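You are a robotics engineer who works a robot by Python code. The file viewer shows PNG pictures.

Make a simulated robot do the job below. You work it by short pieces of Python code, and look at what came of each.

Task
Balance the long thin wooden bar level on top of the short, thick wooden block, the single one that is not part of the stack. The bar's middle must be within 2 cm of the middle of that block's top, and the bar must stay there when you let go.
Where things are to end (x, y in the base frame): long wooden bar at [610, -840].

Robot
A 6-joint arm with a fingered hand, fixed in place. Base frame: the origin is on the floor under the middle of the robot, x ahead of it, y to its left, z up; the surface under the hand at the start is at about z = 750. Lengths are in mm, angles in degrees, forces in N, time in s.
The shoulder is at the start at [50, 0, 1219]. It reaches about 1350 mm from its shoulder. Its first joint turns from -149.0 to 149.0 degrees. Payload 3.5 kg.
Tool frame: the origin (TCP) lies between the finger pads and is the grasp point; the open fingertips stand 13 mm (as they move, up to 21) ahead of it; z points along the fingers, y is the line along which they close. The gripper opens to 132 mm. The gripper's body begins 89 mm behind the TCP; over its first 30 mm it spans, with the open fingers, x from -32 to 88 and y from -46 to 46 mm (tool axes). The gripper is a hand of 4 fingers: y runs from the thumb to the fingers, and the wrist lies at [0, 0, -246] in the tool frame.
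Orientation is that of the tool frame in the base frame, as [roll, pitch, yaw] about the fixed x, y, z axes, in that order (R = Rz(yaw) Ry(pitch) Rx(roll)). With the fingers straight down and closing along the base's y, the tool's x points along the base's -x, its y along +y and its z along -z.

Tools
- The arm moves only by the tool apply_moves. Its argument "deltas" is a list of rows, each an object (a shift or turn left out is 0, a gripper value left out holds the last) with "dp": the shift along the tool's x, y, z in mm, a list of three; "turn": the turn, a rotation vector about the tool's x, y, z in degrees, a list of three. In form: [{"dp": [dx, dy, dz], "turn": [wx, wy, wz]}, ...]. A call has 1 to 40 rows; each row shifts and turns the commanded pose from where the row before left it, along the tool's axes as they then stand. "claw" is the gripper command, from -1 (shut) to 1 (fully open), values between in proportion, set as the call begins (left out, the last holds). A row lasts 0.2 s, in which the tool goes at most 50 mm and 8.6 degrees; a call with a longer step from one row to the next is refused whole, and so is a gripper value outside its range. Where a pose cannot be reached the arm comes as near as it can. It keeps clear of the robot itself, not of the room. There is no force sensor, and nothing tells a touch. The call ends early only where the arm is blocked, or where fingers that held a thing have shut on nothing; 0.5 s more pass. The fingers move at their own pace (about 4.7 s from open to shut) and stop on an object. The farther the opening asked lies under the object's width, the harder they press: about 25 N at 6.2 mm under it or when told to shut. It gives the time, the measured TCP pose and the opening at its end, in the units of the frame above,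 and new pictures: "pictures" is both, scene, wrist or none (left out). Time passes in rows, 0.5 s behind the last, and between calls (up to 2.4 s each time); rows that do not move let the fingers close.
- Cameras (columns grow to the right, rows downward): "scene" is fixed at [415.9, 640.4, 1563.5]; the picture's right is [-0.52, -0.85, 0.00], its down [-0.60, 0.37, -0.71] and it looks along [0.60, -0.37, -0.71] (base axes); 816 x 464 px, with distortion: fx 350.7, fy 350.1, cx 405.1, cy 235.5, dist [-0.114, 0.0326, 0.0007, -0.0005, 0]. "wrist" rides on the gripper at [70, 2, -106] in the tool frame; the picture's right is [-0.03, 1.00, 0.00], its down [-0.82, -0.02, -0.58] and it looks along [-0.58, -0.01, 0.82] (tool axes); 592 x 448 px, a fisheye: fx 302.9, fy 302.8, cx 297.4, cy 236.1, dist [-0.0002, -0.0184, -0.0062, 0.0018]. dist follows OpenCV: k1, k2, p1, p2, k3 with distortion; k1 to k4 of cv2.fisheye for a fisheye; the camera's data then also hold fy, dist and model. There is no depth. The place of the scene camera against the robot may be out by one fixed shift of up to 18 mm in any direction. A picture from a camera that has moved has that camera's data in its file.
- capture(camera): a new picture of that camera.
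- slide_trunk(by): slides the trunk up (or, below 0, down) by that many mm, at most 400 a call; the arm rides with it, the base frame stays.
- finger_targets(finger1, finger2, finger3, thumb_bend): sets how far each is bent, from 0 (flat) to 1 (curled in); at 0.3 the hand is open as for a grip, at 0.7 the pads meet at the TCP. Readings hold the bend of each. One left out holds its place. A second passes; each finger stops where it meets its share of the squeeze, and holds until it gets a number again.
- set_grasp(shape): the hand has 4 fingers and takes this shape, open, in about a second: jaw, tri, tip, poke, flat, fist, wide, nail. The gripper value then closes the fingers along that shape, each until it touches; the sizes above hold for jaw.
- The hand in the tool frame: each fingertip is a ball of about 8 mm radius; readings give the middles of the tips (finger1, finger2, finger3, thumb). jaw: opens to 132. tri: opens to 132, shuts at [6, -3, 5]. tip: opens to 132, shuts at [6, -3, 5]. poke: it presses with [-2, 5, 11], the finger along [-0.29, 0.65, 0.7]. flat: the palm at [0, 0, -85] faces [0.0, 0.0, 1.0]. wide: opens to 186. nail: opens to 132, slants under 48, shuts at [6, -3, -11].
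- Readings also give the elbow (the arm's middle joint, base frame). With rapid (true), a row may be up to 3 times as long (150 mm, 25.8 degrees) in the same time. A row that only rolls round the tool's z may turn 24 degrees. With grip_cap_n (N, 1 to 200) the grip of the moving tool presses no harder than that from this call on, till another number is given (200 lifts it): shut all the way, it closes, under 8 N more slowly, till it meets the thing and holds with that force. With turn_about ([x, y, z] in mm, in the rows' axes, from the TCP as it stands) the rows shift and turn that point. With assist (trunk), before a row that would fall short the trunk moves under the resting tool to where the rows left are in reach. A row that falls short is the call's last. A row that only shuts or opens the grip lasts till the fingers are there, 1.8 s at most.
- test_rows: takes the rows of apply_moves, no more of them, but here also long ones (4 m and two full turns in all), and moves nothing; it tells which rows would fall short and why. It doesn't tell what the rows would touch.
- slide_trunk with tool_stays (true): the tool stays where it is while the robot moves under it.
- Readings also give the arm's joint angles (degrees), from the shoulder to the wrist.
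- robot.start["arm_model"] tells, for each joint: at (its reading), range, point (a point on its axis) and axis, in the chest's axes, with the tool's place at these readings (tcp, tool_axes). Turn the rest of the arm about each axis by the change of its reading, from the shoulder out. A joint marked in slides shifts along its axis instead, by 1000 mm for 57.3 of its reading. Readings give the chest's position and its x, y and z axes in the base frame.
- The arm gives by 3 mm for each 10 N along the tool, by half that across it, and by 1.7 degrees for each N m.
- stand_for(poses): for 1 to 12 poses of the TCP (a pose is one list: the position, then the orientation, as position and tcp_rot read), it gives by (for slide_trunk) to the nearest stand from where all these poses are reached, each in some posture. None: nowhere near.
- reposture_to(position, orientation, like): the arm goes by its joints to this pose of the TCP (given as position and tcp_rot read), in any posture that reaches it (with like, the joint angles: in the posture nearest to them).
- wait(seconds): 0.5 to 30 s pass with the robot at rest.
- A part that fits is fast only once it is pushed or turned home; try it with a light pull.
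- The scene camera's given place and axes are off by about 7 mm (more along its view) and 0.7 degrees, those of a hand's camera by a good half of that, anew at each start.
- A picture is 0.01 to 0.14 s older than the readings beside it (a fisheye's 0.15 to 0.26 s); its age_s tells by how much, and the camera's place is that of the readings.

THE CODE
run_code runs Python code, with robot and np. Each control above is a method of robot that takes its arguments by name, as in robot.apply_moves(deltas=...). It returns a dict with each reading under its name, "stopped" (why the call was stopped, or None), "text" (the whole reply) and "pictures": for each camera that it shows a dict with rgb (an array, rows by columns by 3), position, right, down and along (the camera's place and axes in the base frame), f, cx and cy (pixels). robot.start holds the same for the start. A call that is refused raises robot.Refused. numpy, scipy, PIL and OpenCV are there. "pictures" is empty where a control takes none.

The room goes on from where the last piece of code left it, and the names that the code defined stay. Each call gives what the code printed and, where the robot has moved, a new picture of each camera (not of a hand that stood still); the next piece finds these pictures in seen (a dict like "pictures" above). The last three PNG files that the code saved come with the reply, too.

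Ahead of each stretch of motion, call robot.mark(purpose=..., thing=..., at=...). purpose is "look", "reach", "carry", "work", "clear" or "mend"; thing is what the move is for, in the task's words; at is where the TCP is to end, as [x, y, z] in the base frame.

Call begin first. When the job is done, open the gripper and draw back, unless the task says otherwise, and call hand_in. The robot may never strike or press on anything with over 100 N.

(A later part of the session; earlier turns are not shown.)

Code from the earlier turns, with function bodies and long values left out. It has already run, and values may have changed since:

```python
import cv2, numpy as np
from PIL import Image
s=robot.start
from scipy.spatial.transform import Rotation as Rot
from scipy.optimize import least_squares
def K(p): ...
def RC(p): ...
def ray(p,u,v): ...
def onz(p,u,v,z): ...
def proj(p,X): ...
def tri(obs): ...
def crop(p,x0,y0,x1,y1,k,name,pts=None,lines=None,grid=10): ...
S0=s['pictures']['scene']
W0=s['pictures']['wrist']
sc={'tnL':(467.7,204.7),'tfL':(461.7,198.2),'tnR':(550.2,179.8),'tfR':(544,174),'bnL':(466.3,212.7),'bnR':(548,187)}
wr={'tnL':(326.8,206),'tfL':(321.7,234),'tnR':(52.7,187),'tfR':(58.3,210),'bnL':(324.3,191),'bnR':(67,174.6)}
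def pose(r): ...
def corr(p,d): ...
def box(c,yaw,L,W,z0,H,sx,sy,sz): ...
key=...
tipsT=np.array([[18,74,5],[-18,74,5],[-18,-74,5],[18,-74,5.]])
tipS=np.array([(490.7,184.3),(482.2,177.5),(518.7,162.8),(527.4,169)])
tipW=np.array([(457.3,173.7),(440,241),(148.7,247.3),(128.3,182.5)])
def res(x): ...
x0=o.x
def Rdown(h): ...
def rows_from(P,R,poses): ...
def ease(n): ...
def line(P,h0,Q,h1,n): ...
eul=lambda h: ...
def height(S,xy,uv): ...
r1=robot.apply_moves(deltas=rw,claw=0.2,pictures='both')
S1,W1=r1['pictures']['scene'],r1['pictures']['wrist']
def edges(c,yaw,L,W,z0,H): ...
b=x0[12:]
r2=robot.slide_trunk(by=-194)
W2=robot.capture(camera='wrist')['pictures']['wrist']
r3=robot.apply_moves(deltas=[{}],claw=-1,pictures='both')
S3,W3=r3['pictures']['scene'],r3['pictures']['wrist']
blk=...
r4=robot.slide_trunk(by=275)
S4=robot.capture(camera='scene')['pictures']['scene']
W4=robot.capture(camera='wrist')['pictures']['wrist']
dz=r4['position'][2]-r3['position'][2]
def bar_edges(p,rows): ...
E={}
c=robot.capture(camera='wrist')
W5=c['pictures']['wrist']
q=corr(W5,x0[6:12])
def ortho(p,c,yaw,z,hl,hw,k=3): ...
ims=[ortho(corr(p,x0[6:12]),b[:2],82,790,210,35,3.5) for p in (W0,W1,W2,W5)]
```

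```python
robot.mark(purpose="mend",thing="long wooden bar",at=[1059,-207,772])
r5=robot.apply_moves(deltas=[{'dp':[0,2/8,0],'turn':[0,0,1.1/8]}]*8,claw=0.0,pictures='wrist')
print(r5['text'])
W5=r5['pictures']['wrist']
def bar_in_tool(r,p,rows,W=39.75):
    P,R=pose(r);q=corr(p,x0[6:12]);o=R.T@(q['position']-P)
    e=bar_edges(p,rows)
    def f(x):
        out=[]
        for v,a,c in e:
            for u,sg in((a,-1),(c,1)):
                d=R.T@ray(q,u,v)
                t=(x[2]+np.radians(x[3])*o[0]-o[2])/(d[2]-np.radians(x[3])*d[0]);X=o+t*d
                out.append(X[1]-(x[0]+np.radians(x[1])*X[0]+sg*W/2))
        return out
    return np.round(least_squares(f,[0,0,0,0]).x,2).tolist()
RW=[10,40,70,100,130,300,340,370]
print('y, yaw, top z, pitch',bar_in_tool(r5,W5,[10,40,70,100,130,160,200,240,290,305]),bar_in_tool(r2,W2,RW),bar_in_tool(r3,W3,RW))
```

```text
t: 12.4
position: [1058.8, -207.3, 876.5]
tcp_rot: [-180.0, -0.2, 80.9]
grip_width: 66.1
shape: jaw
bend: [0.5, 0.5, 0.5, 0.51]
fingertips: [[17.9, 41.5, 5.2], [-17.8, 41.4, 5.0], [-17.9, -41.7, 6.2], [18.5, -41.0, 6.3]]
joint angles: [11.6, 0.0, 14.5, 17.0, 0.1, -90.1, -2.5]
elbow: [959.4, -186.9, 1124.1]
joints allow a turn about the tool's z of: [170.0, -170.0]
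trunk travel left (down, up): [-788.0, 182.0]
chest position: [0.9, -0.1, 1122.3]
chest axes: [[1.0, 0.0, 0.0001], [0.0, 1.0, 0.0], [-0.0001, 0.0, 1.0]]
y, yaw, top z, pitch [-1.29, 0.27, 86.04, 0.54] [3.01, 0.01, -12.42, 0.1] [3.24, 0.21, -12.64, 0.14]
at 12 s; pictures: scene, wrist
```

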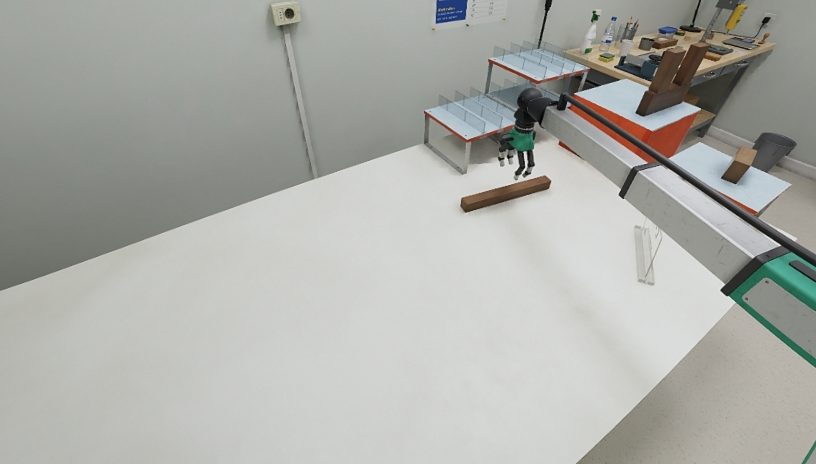

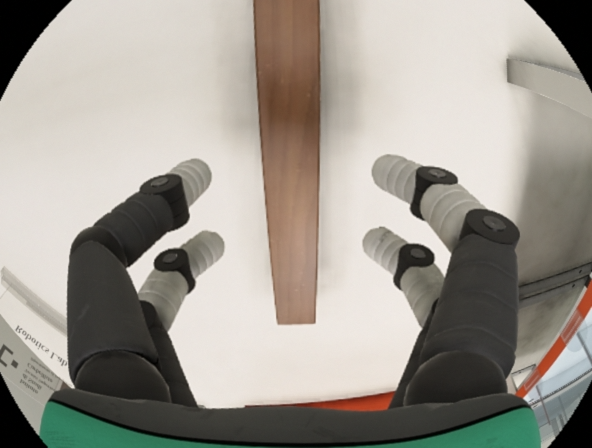

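```python
r6=robot.slide_trunk(by=-104.5)
print(r6['t'],r6['position'],r6['stopped'])
r7=robot.apply_moves(deltas=[{}],claw=-1,pictures='wrist')
print(r7['text']);print(bar_in_tool(r7,r7['pictures']['wrist'],RW))
r8=robot.wait(seconds=1.5)
print(r8['text'])
W8=robot.capture(camera='wrist')['pictures']['wrist'];print(bar_in_tool(r8,W8,RW))
```

```text
13.9 [1058.5, -207.1, 771.4] None
t: 15.9
position: [1058.7, -206.7, 771.1]
tcp_rot: [-180.0, -0.2, 80.9]
grip_width: 33.9
shape: jaw
bend: [0.59, 0.59, 0.61, 0.6]
fingertips: [[17.4, 25.3, 5.2], [-17.8, 26.4, 4.9], [-18.6, -23.9, 5.6], [19.3, -23.0, 5.3]]
joint angles: [11.7, 0.0, 14.5, 17.0, 0.2, -90.1, -2.6]
elbow: [960.6, -190.0, 1015.5]
joints allow a turn about the tool's z of: [170.0, -170.0]
trunk travel left (down, up): [-683.0, 287.0]
chest position: [0.4, -1.2, 1017.8]
chest axes: [[1.0, 0.0, -0.0004], [0.0, 1.0, 0.0001], [0.0004, -0.0001, 1.0]]
[3.56, 0.32, -19.34, 0.03]
t: 17.4
position: [1058.7, -206.7, 771.1]
tcp_rot: [-180.0, -0.2, 80.9]
grip_width: 33.9
shape: jaw
bend: [0.59, 0.59, 0.61, 0.6]
fingertips: [[17.4, 25.3, 5.2], [-17.8, 26.4, 4.9], [-18.6, -23.9, 5.6], [19.3, -23.0, 5.3]]
joint angles: [11.7, 0.0, 14.5, 17.0, 0.2, -90.1, -2.5]
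elbow: [960.6, -190.0, 1015.5]
trunk travel left (down, up): [-683.0, 287.0]
chest position: [0.4, -1.2, 1017.8]
chest axes: [[1.0, 0.0, -0.0003], [0.0, 1.0, 0.0001], [0.0003, -0.0001, 1.0]]
[3.49, 0.36, -19.29, -0.02]
at 17 s; pictures: scene, wrist
```

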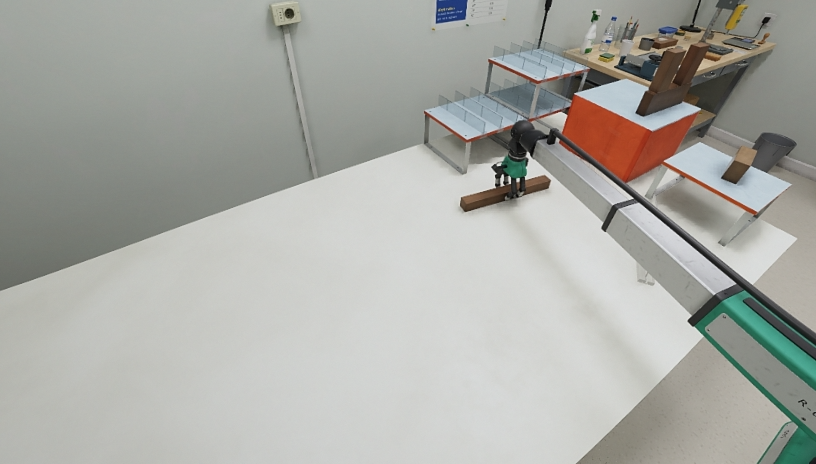

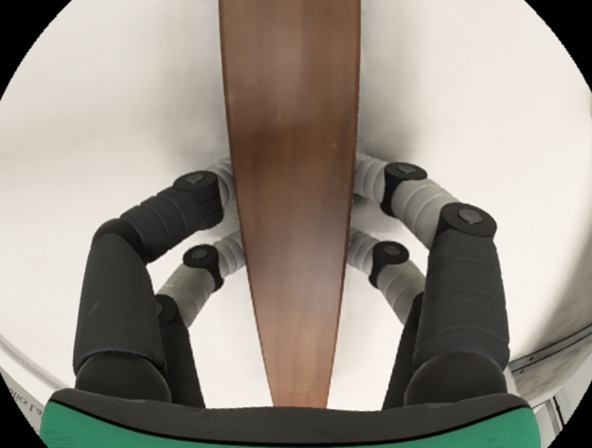

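```python
robot.mark(purpose="carry",thing="long wooden bar",at=[610,-840,1008])
r9=robot.slide_trunk(by=10)
print(r9['text'])
W9=robot.capture(camera='wrist')['pictures']['wrist'];print(bar_in_tool(r9,W9,RW))
S9=robot.capture(camera='scene')['pictures']['scene']
crop(S9,450,160,560,225,12,'c.png')
```

```text
t: 18.2
position: [1058.3, -207.2, 783.1]
tcp_rot: [-180.0, -0.1, 80.9]
grip_width: 33.9
shape: jaw
bend: [0.59, 0.59, 0.61, 0.6]
fingertips: [[17.4, 25.3, 5.2], [-17.8, 26.4, 4.9], [-18.6, -23.9, 5.6], [19.3, -23.0, 5.3]]
joint angles: [11.6, 0.0, 14.5, 17.0, 0.1, -90.1, -2.5]
elbow: [958.4, -189.6, 1029.1]
trunk travel left (down, up): [-693.0, 277.0]
chest position: [0.3, -0.2, 1028.9]
chest axes: [[1.0, 0.0, -0.0004], [0.0, 1.0, 0.0001], [0.0004, -0.0001, 1.0]]
[3.12, 0.34, -19.87, 0.13]
at 18 s; pictures: scene, wrist, c.png
```

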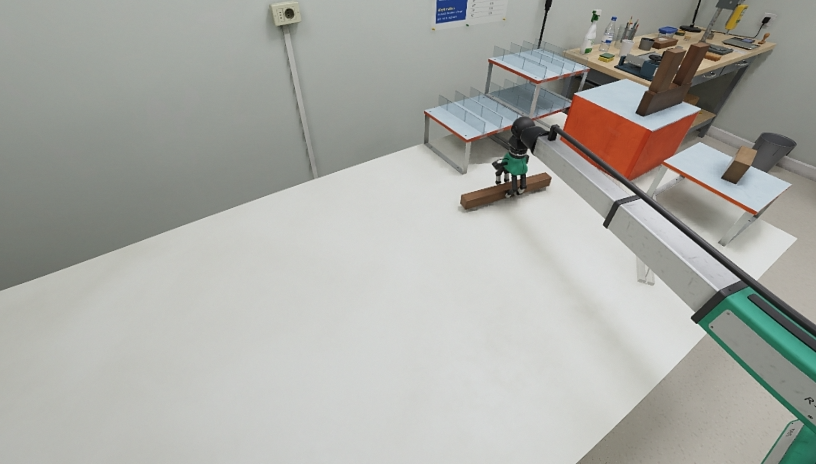

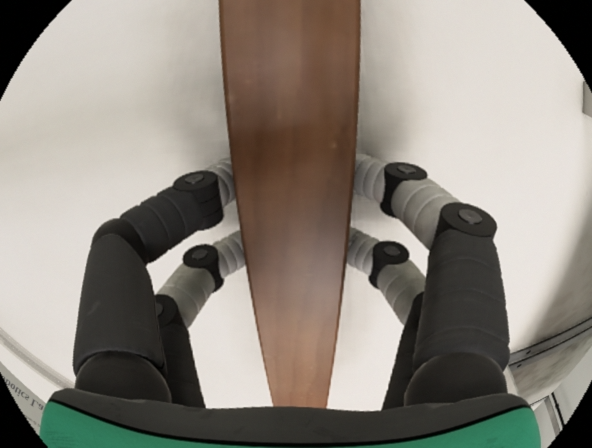

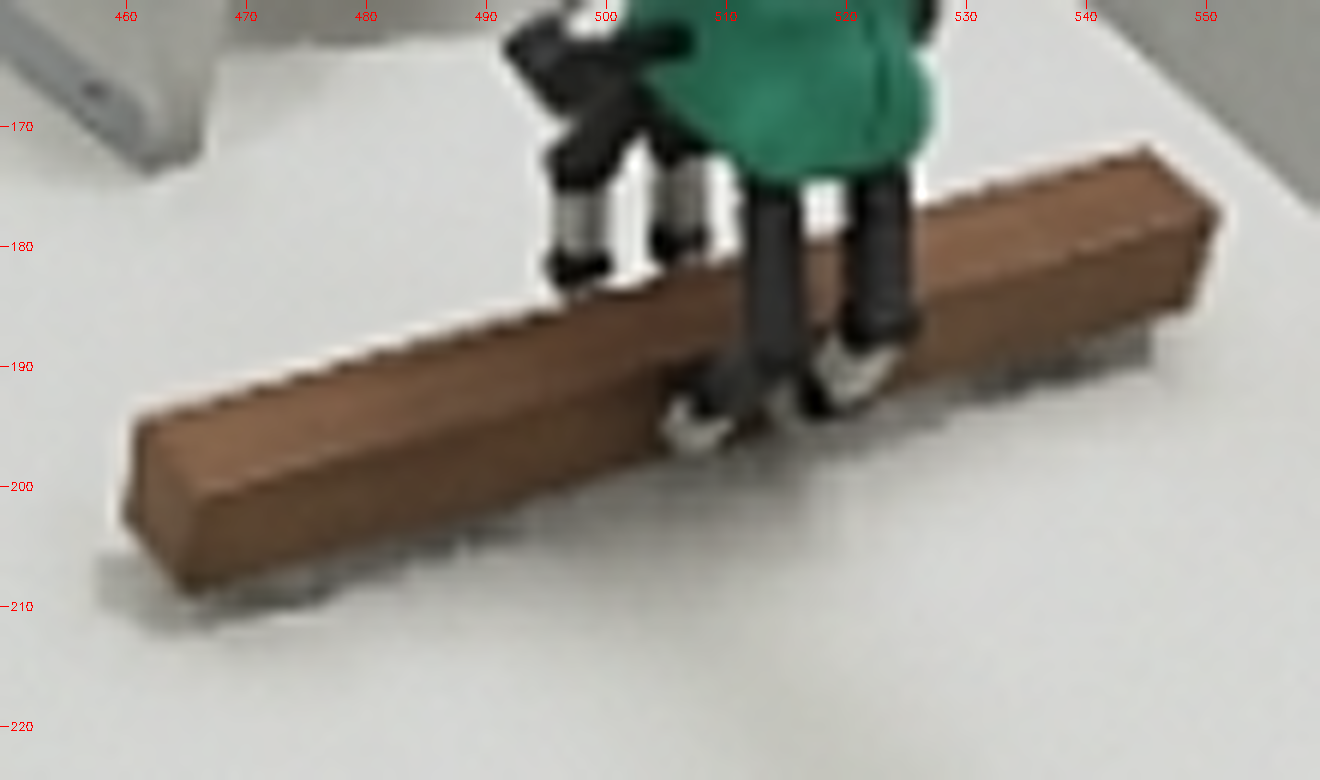

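```python
print(bar_edges(W8,RW).T,bar_edges(W9,RW).T)
r10=robot.slide_trunk(by=35)
print(r10['text'])
W10=robot.capture(camera='wrist')['pictures']['wrist'];g=bar_in_tool(r10,W10,RW);print(g,bar_edges(W10,RW).T)
if r10['stopped'] is None and g[2]<-18 and abs(g[3])<1:
    r11=robot.slide_trunk(by=230)
    print(r11['text'])
    W11=robot.capture(camera='wrist')['pictures']['wrist']
    try: print(bar_in_tool(r11,W11,[10,40,70,100,130]))
    except Exception as e: print(e)
```

```text
[[ 10.   40.   70.  100.  130.  300.  340.  370. ]
 [218.2 219.8 221.8 224.1 227.  251.7 258.9 264.9]
 [360.2 360.1 359.2 358.2 356.9 341.8 336.3 332. ]] [[ 10.   40.   70.  100.  130.  300.  340.  370. ]
 [218.7 219.9 222.  224.2 227.1 251.7 258.7 264.8]
 [360.1 360.  359.2 358.1 356.8 341.8 336.8 332. ]]
t: 19.1
position: [1057.7, -206.9, 818.2]
tcp_rot: [-180.0, -0.1, 80.9]
grip_width: 33.9
shape: jaw
bend: [0.59, 0.59, 0.61, 0.6]
fingertips: [[17.4, 25.3, 5.2], [-17.8, 26.4, 4.9], [-18.6, -23.9, 5.6], [19.3, -23.0, 5.3]]
joint angles: [11.6, 0.0, 14.5, 17.0, 0.1, -90.1, -2.5]
elbow: [960.8, -188.0, 1065.5]
trunk travel left (down, up): [-728.0, 242.0]
chest position: [-0.1, 0.1, 1064.7]
chest axes: [[1.0, 0.0, -0.0004], [0.0, 1.0, 0.0001], [0.0004, -0.0001, 1.0]]
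[5.44, 0.27, -18.6, 0.21] [[ 10.   40.   70.  100.  130.  300.  340.  370. ]
 [218.7 219.9 221.9 224.2 227.1 251.7 258.8 264.8]
 [360.2 360.  359.2 358.2 356.9 341.8 336.7 332. ]]
t: 22.1
position: [1059.8, -207.4, 1047.8]
tcp_rot: [-180.0, -0.2, 80.9]
grip_width: 34.0
shape: jaw
bend: [0.59, 0.59, 0.61, 0.6]
fingertips: [[17.4, 25.3, 5.2], [-17.8, 26.4, 4.9], [-18.6, -23.9, 5.6], [19.3, -23.0, 5.3]]
joint angles: [11.6, 0.0, 14.5, 17.0, 0.1, -90.1, -2.5]
elbow: [962.3, -188.5, 1294.4]
trunk travel left (down, up): [-958.0, 12.0]
chest position: [0.2, 0.3, 1294.5]
chest axes: [[1.0, 0.0, -0.0004], [0.0, 1.0, 0.0001], [0.0004, -0.0001, 1.0]]
[3.62, 0.3, -17.7, -0.15]
at 22 s; pictures: scene, wrist
```

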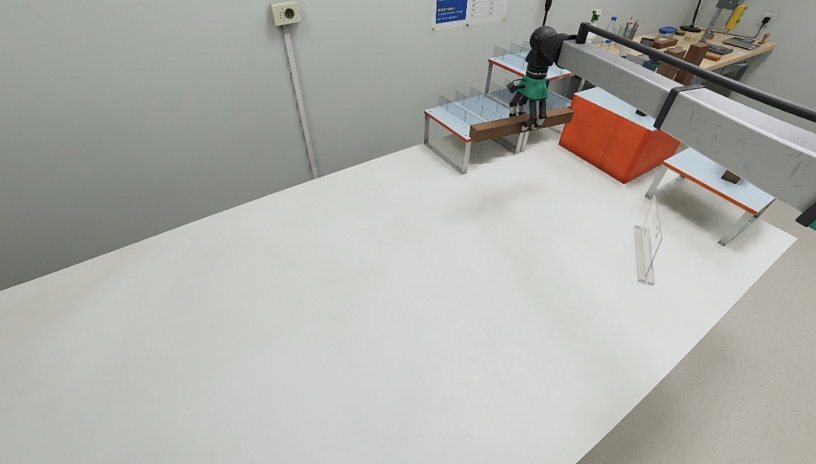

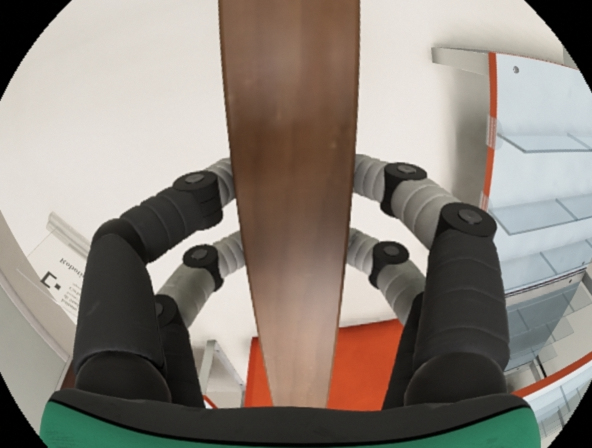

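```python
obsP=[(s,W0),(r1,W1),(r2,W2),(r3,W3),(r5,W5),(r8,W8),(r9,W9),(r10,W10),(r11,W11)]
mp=[];mr=[]
for r,w in obsP:
    P,R=pose(r);mp.append(R.T@(w['position']-P));mr.append(RC(w)@R)
print(np.array(mp));Wm_p=np.mean(mp,0);Wm_R=Rot.from_matrix(np.array(mr)).mean().as_matrix()
print(Wm_p,np.round([Rot.from_matrix(m@Wm_R.T).as_rotvec(degrees=True) for m in mr],2).tolist())
def wcam(P,R,rgb):
    q=dict(W0);q['rgb']=rgb;q['position']=np.array(P)+R@Wm_p;q['right'],q['down'],q['along']=Wm_R@R.T;return q
ims=[]
for P,h in [([714,-645,1048],81),([690,-690,1048],81),([670,-760,1048],88),([650,-810,1048],95)]:
    q=corr(wcam(P,Rdown(h),W11['rgb']),x0[6:12])
    crop(q,0,0,592,448,1,'t.png',lines=edges([605,-842],102,141,46.5,913,74),grid=0);ims.append(np.array(Image.open('t.png')))
Image.fromarray(np.vstack([np.hstack(ims[:2]),np.hstack(ims[2:])])).save('t.png')
```

```text
[[  70.6    0.2 -104.4]
 [  69.1    1.7 -106.5]
 [  68.3    2.  -105.8]
 [  68.2    2.  -105.9]
 [  68.7    1.  -105.2]
 [  68.5    2.2 -106.1]
 [  68.7    1.9 -106.7]
 [  69.6    4.  -105.3]
 [  69.4    2.3 -104.8]]
[  69.     1.9 -105.6] [[-0.0, 0.01, -0.11], [-0.06, -0.01, 0.06], [0.11, -0.03, -0.02], [0.05, -0.03, 0.01], [0.07, -0.04, -0.06], [-0.06, 0.04, -0.04], [-0.13, 0.11, 0.04], [-0.04, -0.01, 0.04], [0.06, -0.04, 0.08]]
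at 22 s; pictures: t.png
```

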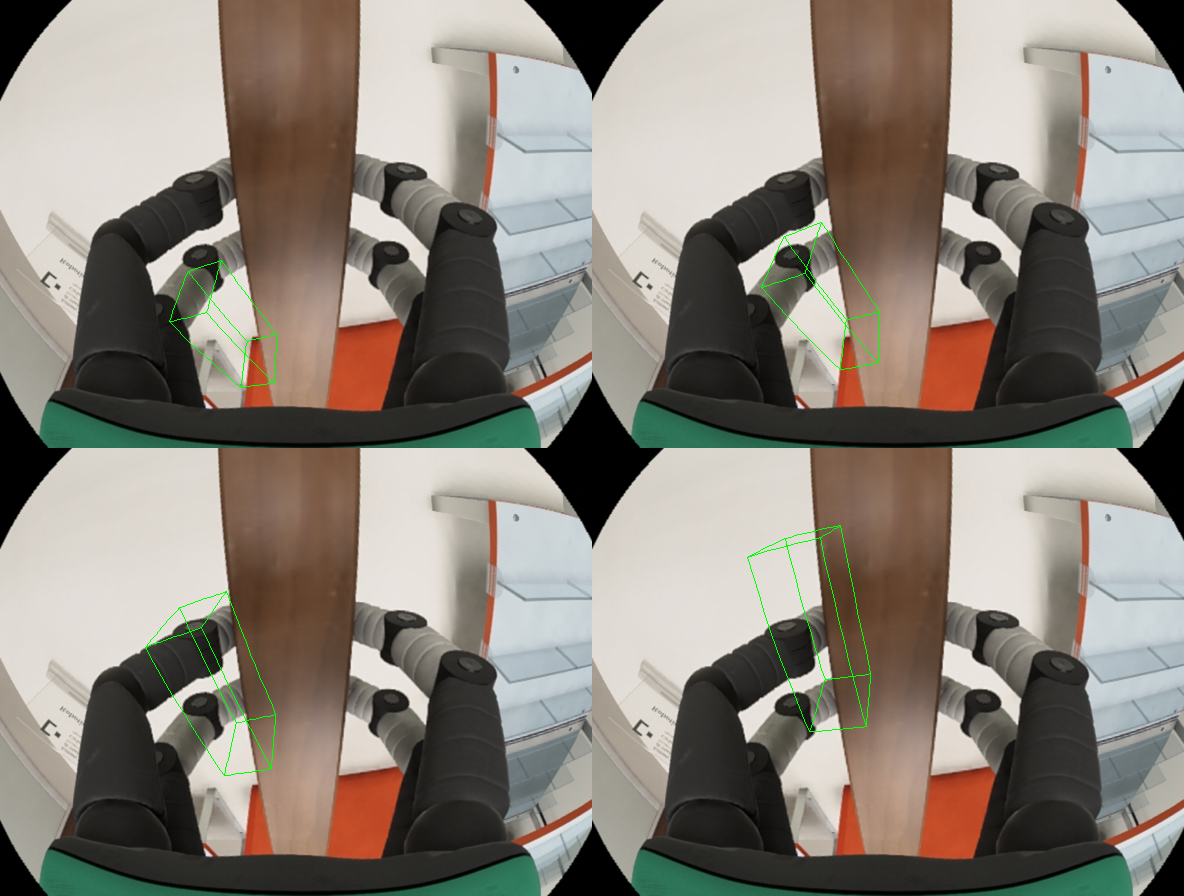

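```python
def ease(n,k=4):
    v=np.minimum(np.minimum(np.arange(n)+1,n-np.arange(n)),float(k));return np.cumsum(v)/v.sum()
Pc=np.array([1058.7,-207.1,1048.]);hc=80.9
Q=np.array([712,-638,1048.])
rw=rows_from(Pc,Rdown(hc),line(Pc,hc,Q,82,20))
t=robot.test_rows(deltas=rw);print(t['text'])
if 'every row' in t['text']:
    r12=robot.apply_moves(deltas=rw,pictures='both');Pc,hc=Q,82
    print(r12['text'])
```

```text
every row is in reach
fingertips at the last pose, as now bent (base frame): [[739.0, -623.0, 1041.0], [734.0, -659.0, 1041.0], [684.0, -652.0, 1041.0], [691.0, -615.0, 1041.0]]
t: 26.7
position: [710.4, -637.2, 1048.2]
tcp_rot: [-179.8, 0.1, 81.9]
grip_width: 34.0
shape: jaw
bend: [0.6, 0.6, 0.61, 0.6]
fingertips: [[17.4, 25.3, 5.2], [-17.8, 26.4, 4.9], [-18.6, -23.9, 5.6], [18.8, -24.6, 5.1]]
joint angles: [43.9, 0.0, 11.5, 13.6, -0.2, -90.1, -35.8]
elbow: [639.0, -568.7, 1293.7]
joints allow a turn about the tool's z of: [200.0, -130.0]
trunk travel left (down, up): [-958.0, 12.0]
chest position: [-0.0, 0.2, 1294.7]
chest axes: [[1.0, 0.0, -0.0003], [0.0, 1.0, 0.0002], [0.0003, -0.0002, 1.0]]
at 27 s; pictures: scene, wrist
```

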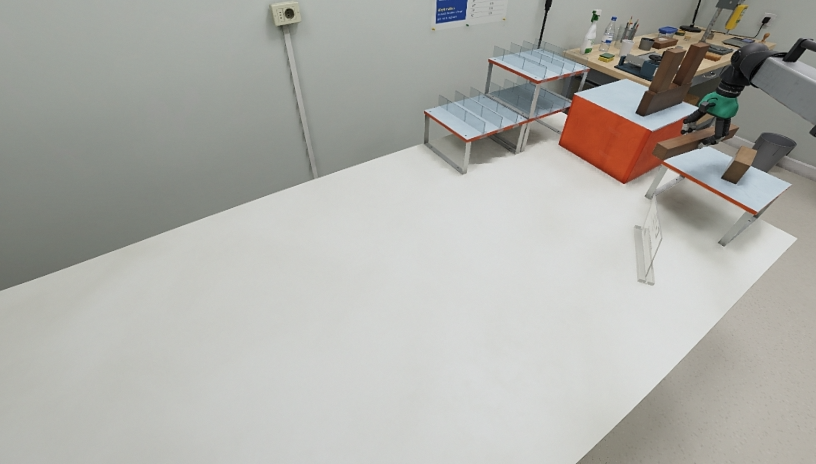

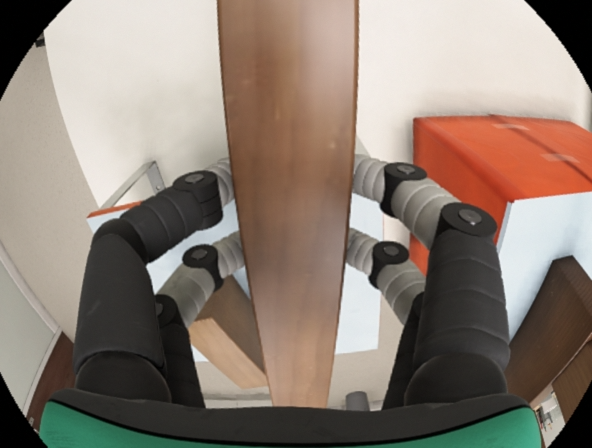

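```python
S12,W12=seen['scene'],seen['wrist']
print(W12['position'],r12['pictures']['wrist']['position'],bar_edges(W12,[10,40,70,100,130]).T)
crop(W12,170,260,290,400,8,'a.png')
crop(S12,640,80,770,200,10,'b.png')
crop(W12,60,100,560,370,3,'c.png',grid=20)
```

```text
[ 722.4 -568.9 1152.9] [ 722.4 -568.9 1152.9] [[ 10.   40.   70.  100.  130. ]
 [216.8 218.1 220.1 222.8 225.8]
 [358.3 358.2 357.8 356.8 355.7]]
at 27 s; pictures: a.png, b.png, c.png
```

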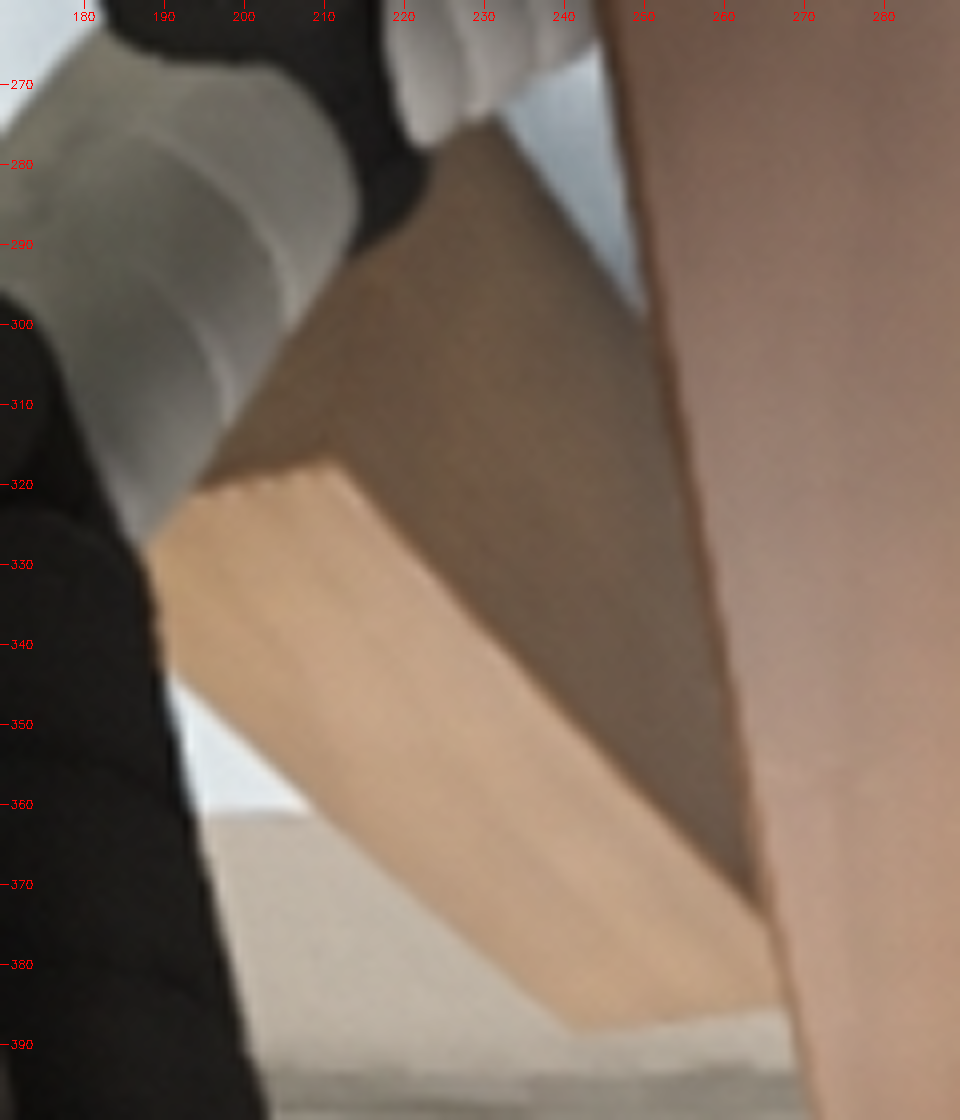

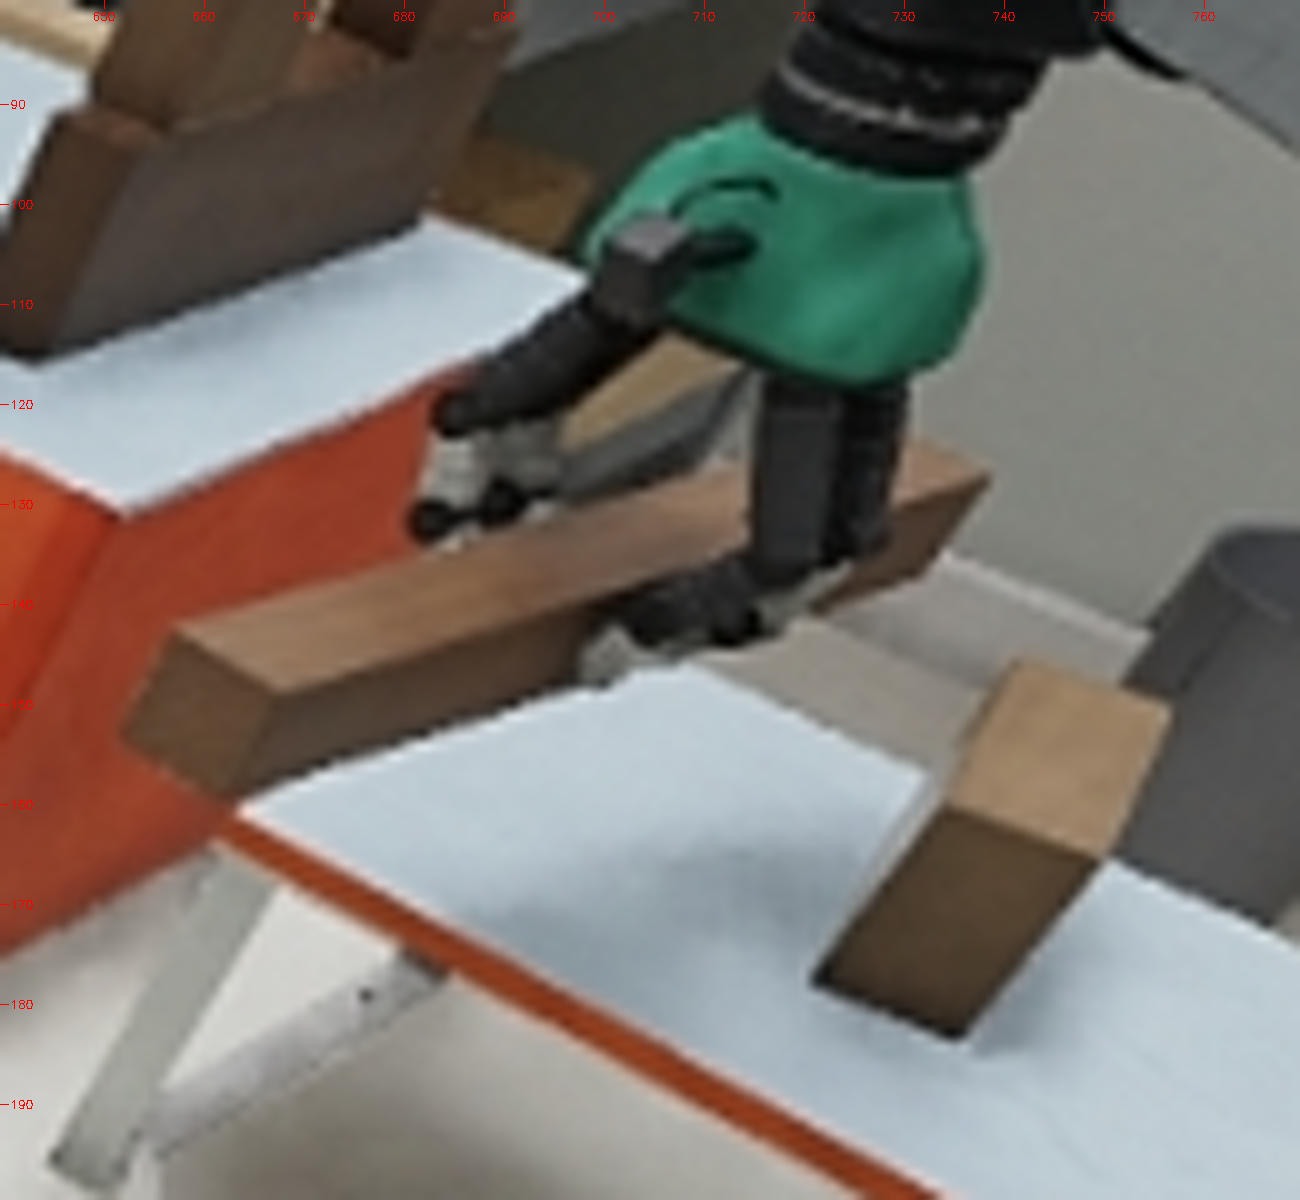

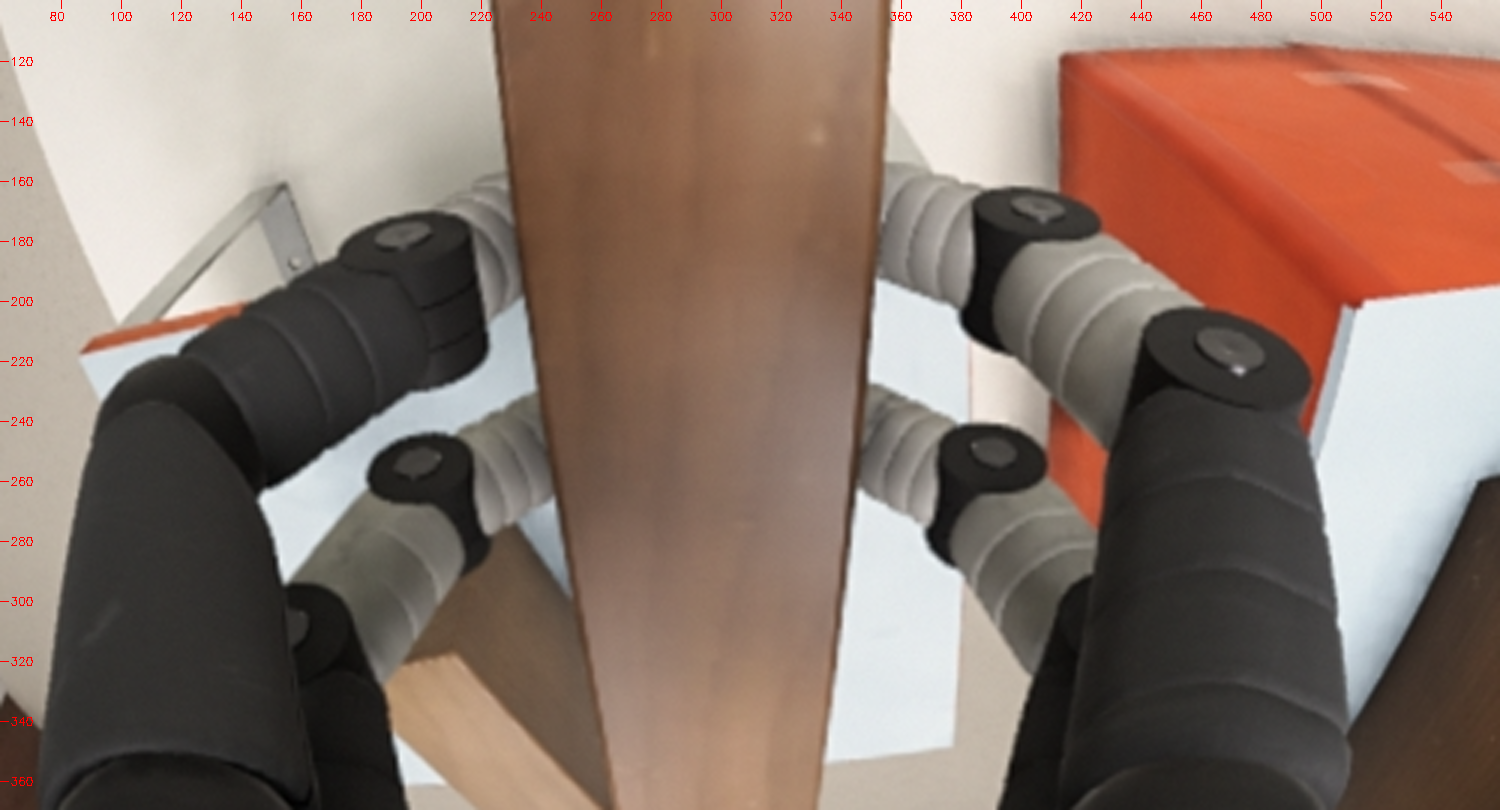

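```python
Wm_p=np.array([69.5,1.9,-105.7])
FR={0:(s,W0),1:(r1,W1),2:(r2,W2),12:(r12,W12)}
def meanpose(r,w):
    P,R=pose(r);R2=RC(w).T@Wm_R;Rm=Rot.from_matrix(np.array([R,R2])).mean().as_matrix()
    return (P+w['position']-Rm@Wm_p)/2,Rm
# observations: (camera, object, corner or edge, uv, sigma)
OB=[]
for k in sc: OB+=[('S','bar0',key[k],sc[k],.5),(0,'bar0',key[k],wr[k],.7)]
for fr,n in((1,'W1'),(2,'W2')):
    for v,a,c in E[n][::2]:
        OB+=[(fr,'bar0',((1,1,1),(-1,1,1)),(a,v),.7),(fr,'bar0',((1,-1,1),(-1,-1,1)),(c,v),.7)]
OB+=[(1,'bar0',((-1,1,1),(-1,-1,1)),(298,264.6),.7)]
for k,v in blk.items(): OB.append(('S','blk',k,v,.4))
OB+=[(12,'blk',(1,-1,1),(211.5,316.7),.6),(12,'blk',(-1,1,1),(241.5,389),.6),
 (12,'blk',((1,-1,1),(-1,-1,1)),(264,373),.7),(12,'blk',((1,1,1),(-1,1,1)),(191,343.7),.6),(12,'blk',((1,1,1),(-1,1,1)),(208.5,360.5),.6),
 (12,'blk',((1,1,1),(1,-1,1)),(194,320.7),.6),(12,'blk',((-1,1,1),(-1,-1,1)),(267,385.3),.6),
 (12,'blk',((1,-1,0),(-1,-1,0)),(232,274.5),.7),(12,'blk',((1,-1,0),(-1,-1,0)),(249,298),.7)]
for k,v in {(1,-1,1):(657,142.3),(1,1,1):(667.7,149),(1,-1,0):(651.5,153.3),(1,1,0):(662.5,160.5),(-1,1,1):(739,127.2),(-1,1,0):(732.7,136.6)}.items():
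    OB.append(('S',('held',12),k,v,.5))
for v,a,c in bar_edges(W12,[10,70,130]).tolist():
    OB+=[(12,('held',12),((1,1,1),(-1,1,1)),(a,v),.7),(12,('held',12),((1,-1,1),(-1,-1,1)),(c,v),.7)]
for v,a,c in [(300,251.3,341.8),(370,264.8,332.3)]:
    OB+=[(12,('held',12),((1,1,1),(-1,1,1)),(a,v),.8),(12,('held',12),((1,-1,1),(-1,-1,1)),(c,v),.8)]
PT={'stA':[459,-685,913],'stB':[778,-975,913],'obox':[865,-690,987]}
OB+=[('S','pt','stA',(757.3,212),.5),(12,'pt','stA',(86.3,217.3),.7),('S','pt','stB',(699.5,141.3),.5),(12,'pt','stB',(377.5,348),.7)]
def unpack(x):
    d={'S':x[:6],'W':x[6:12],'bar':x[12:19],'held':x[19:24],'blk':x[24:31]};i=31
    for f in FR: d['f',f]=x[i:i+6];i+=6
    for p in PT: d['p',p]=x[i:i+3];i+=3
    return d
def hand(d,f):
    P,R=MP[f];e=d['f',f];return P+e[:3],Rot.from_rotvec(e[3:],degrees=True).as_matrix()@R
def heldpt(d,PR,k):
    h=d['held'];bb=d['bar'];Rb=Rot.from_euler('zy',[h[3],h[4]],degrees=True).as_matrix()
    return PR[0]+PR[1]@(h[:3]+Rb@np.array([k[0]*bb[3]/2,-k[1]*bb[4]/2,(1-k[2])*bb[6]]))
def resid(x):
    d=unpack(x);H={f:hand(d,f) for f in FR}
    C={f:corr(wcam(*H[f],None),d['W']) for f in FR};C['S']=corr(S0,d['S'])
    r=[d['S'][:3]/12,d['S'][3:]/.5,d['W'][:3]/3,d['W'][3:]/.3,[(d['bar'][5]-750)/3,d['held'][4]/.5,d['held'][0]/4]]
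    for f in FR: r+=[d['f',f][:3]/.7,d['f',f][3:]/.15]
    r.append([(d['p',p][2]-d['blk'][5])/.5 for p in PT if p[:2]=='st'])
    T=H[0][0]+tipsT@H[0][1].T
    r+=[(proj(C['S'],T)-tipS).ravel()/.6,(proj(C[0],T)-tipW).ravel()/1.5]
    def X(o,k):
        if o=='bar0': return box(d['bar'][:2],*d['bar'][2:],*k)
        if o=='blk': return box(d['blk'][:2],*d['blk'][2:],*k)
        if o=='pt': return d['p',k]
        return heldpt(d,H[o[1]],k)
    for (c,o,k,uv,sg),dc in zip(OB,DC):
        q=C[c]
        if isinstance(k[0],tuple):
            n=np.cross(X(o,k[0])-q['position'],X(o,k[1])-q['position']);n/=np.linalg.norm(n)
            r.append([n@(RC(q).T@dc)*q['f']/sg])
        else: r.append((proj(q,X(o,k))[0]-uv)/sg)
    return np.concatenate(r)
del PT['obox']
def solve():
    global MP,DC,D
    MP={f:meanpose(*FR[f]) for f in FR}
    DC=[RC(S0)@ray(S0,*uv) if c=='S' else RC(W0)@ray(W0,*uv) for c,o,k,uv,sg in OB]
    xi=np.r_[x0,0,2,-19,0,0,605,-842,102,141,46.5,913,74,np.zeros(6*len(FR)),np.ravel(list(PT.values()))]
    o=least_squares(resid,xi);D=unpack(o.x);Cv=np.linalg.inv(o.jac.T@o.jac);sd=unpack(np.sqrt(np.diag(Cv)))
    for k in D: print(k,D[k],'+-',sd[k])
    print('rms',np.sqrt(np.mean(o.fun**2)),np.abs(o.fun).max(),'top',D['blk'][5]+D['blk'][6],np.sqrt(Cv[29:31,29:31].sum()))
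    return o
o=solve()
```

```text
S [12.1  6.8 -6.1  0.5 -0.1 -0.3] +- [3.5 3.9 4.7 0.2 0.2 0.1]
W [ 1.4  3.5  0.   0.1 -0.4  0.1] +- [0.6 0.5 0.7 0.2 0.2 0.1]
bar [1057.8 -206.7   81.9  368.    39.5  752.3   36.7] +- [0.6 1.  0.2 1.3 0.4 1.2 0.8]
held [  2.2   1.1 -18.3  -0.1  -0.5] +- [2.3 0.4 1.  0.2 0.2]
blk [ 604.3 -839.2  102.2  139.3   47.   912.9   73.7] +- [1.3 2.2 0.3 1.6 0.7 1.8 0.8]
('f', 0) [ 0.3 -0.1  0.2  0.1 -0.  -0.1] +- [0.6 0.7 0.6 0.1 0.1 0.1]
('f', 1) [-0.   0.1 -0.1  0.   0.   0.3] +- [0.6 0.7 0.7 0.1 0.1 0.1]
('f', 2) [ 0.1 -0.  -0.  -0.   0.  -0.1] +- [0.6 0.7 0.6 0.1 0.1 0.1]
('f', 12) [-0.3  0.  -0.2 -0.   0.1  0. ] +- [0.7 0.7 0.7 0.1 0.1 0.1]
('p', 'stA') [ 463.  -678.1  912.7] +- [1.8 1.6 1.8]
('p', 'stB') [ 779.1 -961.7  912.9] +- [1.8 3.8 1.8]
rms 0.5485665783807679 2.072713247548627 top 986.6541108812938 1.5138041514837148
at 27 s; pictures: none, as the robot has not moved
```

```python
robot.mark(purpose="carry",thing="long wooden bar",at=[605,-840,1006])
Q=np.array([605.5,-841,1048.])
rw=rows_from(Pc,Rdown(hc),line(Pc,hc,Q,102.2,12))
t=robot.test_rows(deltas=rw);print(t['text'])
if 'every row' in t['text']:
    r13=robot.apply_moves(deltas=rw,pictures='both');Pc,hc=Q,102.2
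    print(r13['text'])
    S13,W13=r13['pictures']['scene'],r13['pictures']['wrist']
    crop(S13,690,90,816,210,10,'b.png')
    crop(corr(W13,D['W']),0,0,592,448,2,'a.png',lines=edges(D['blk'][:2],*D['blk'][2:]),grid=50)
```

```text
every row is in reach
fingertips at the last pose, as now bent (base frame): [[625.0, -817.0, 1041.0], [632.0, -852.0, 1041.0], [584.0, -862.0, 1041.0], [576.0, -826.0, 1041.0]]
t: 29.5
position: [601.7, -839.7, 1047.6]
tcp_rot: [-179.9, -0.1, 101.8]
grip_width: 34.0
shape: jaw
bend: [0.6, 0.6, 0.61, 0.6]
fingertips: [[17.4, 25.3, 5.2], [-17.8, 26.4, 4.9], [-18.6, -23.9, 5.6], [18.8, -24.6, 5.1]]
joint angles: [56.6, 0.0, 14.0, 16.1, 0.0, -90.1, -68.3]
elbow: [548.3, -754.7, 1294.5]
joints allow a turn about the tool's z of: [240.0, -100.0]
trunk travel left (down, up): [-958.0, 12.0]
chest position: [-0.1, 0.2, 1295.0]
chest axes: [[1.0, 0.0, -0.0002], [0.0, 1.0, 0.0002], [0.0002, -0.0002, 1.0]]
at 30 s; pictures: scene, wrist, b.png, a.png
```

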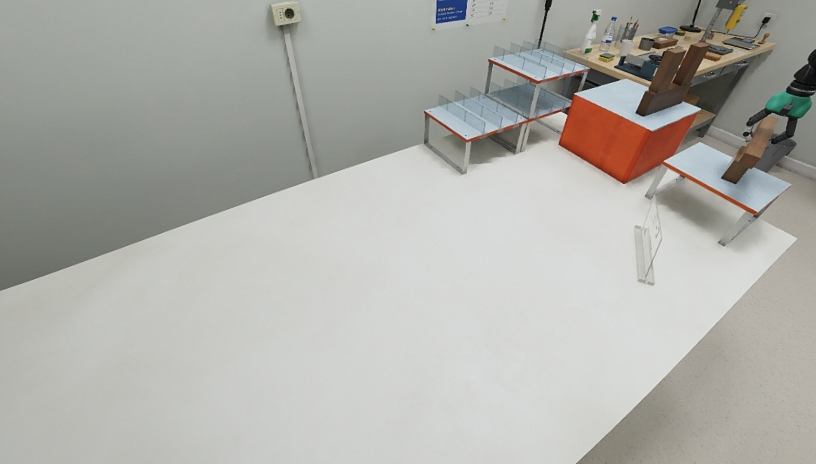

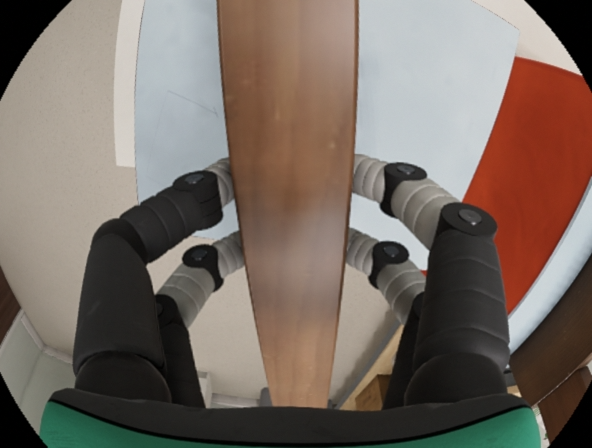

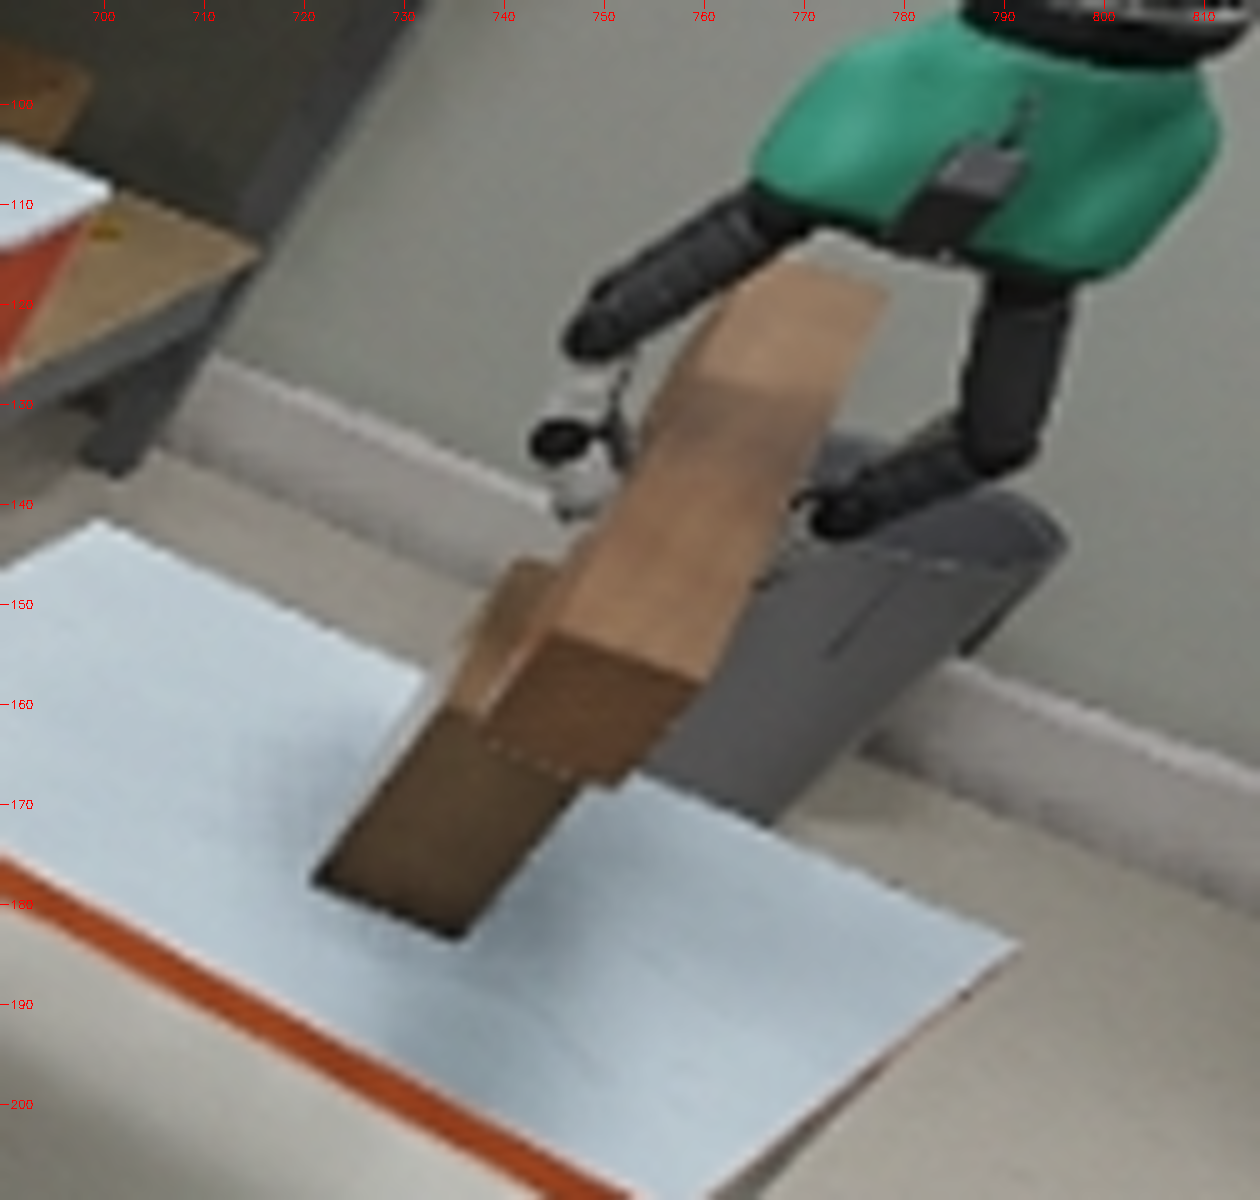

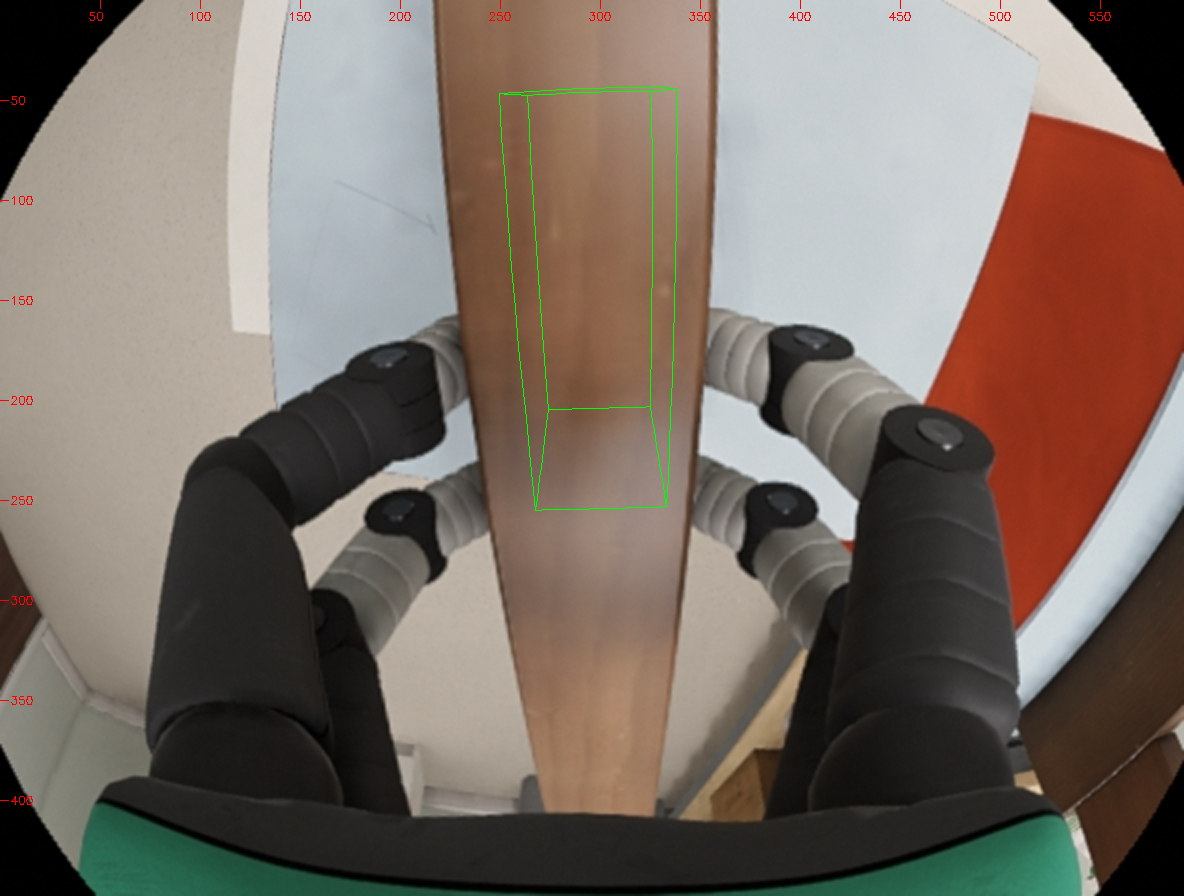

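```python
print(W13['position'],seen['wrist']['position'])
FR[13]=(r13,W13)
for k,v in {(1,-1,1):(744.7,152.7),(1,1,1):(760,158),(1,-1,0):(737,163.2),(1,1,0):(751.5,168.7),(-1,1,1):(778.7,119),(-1,-1,1):(766,115)}.items():
    OB.append(('S',('held',13),k,v,.5 if k!=(-1,-1,1) else 1.5))
PT['stC']=[783,-690,913];PT['stD']=[455,-970,913]
OB+=[('S','pt','stC',(662.5,160.3),.6),(13,'pt','stC',(519.3,29.5),.8),('S','pt','stD',(792,184),.5),
 (13,'pt',('stA','stD'),(134.7,125),.8),(13,'pt',('stA','stD'),(143.5,2),.8),(13,'pt',('stA','stD'),(137.5,200),.8),
 (13,'pt',('stD','stB'),(200,236.7),.8),(13,'pt',('stC','stB'),(514.5,56.5),.8),(13,'pt',('stC','stB'),(462,200),.8),(12,'pt',('stD','stB'),(201,361),.8)]
o=solve()
H13=hand(D,13)
cb=np.mean([heldpt(D,H13,(i,j,0)) for i in(-1,1) for j in(-1,1)],0)
top=np.r_[D['blk'][:2],D['blk'][5]+D['blk'][6]]
print('hand',H13[0],'bar bottom centre',cb,'block top',top,'tool offs',H13[1].T@(top-cb))
print([heldpt(D,H13,(i,0,0)) for i in(-1,1)])
# slip along the bar: follow a speck in the grain
def speck(p):
    g=cv2.GaussianBlur(p['rgb'][:,:,1].astype(np.float32),(0,0),1.5)-cv2.GaussianBlur(p['rgb'][:,:,1].astype(np.float32),(0,0),4)
    w=g[130:160,320:342];j,i=np.unravel_index(w.argmax(),w.shape);return i+320,j+130
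print([speck(p) for p in (W2,W8,W9,W11,W12,W13)])
for r,p,z in((r2,W2,-12),(r13,W13,-18.5)):
    q=corr(wcam([0,0,0],np.eye(3),None),D['W']);print(onz(q,*speck(p),z))
H2=hand(D,2);print('bar centre in tool at first grip',H2[1].T@(np.r_[D['bar'][:2],790]-H2[0]))
```

```text
[ 589.7 -771.9 1154.2] [ 589.7 -771.9 1154.2]
Traceback (most recent call last):
  File "code22", line 10, in <module>
    o=solve()
  File "code20", line 63, in solve
    o=least_squares(resid,xi);D=unpack(o.x);Cv=np.linalg.inv(o.jac.T@o.jac);sd=unpack(np.sqrt(np.diag(Cv)))
  File "code20", line 55, in resid
    else: r.append((proj(q,X(o,k))[0]-uv)/sg)
                           ~^^^^^
  File "code20", line 48, in X
    if o=='pt': return d['p',k]
                       ~^^^^^^^
KeyError: ('p', ('stA', 'stD'))
at 30 s; pictures: none, as the robot has not moved
```

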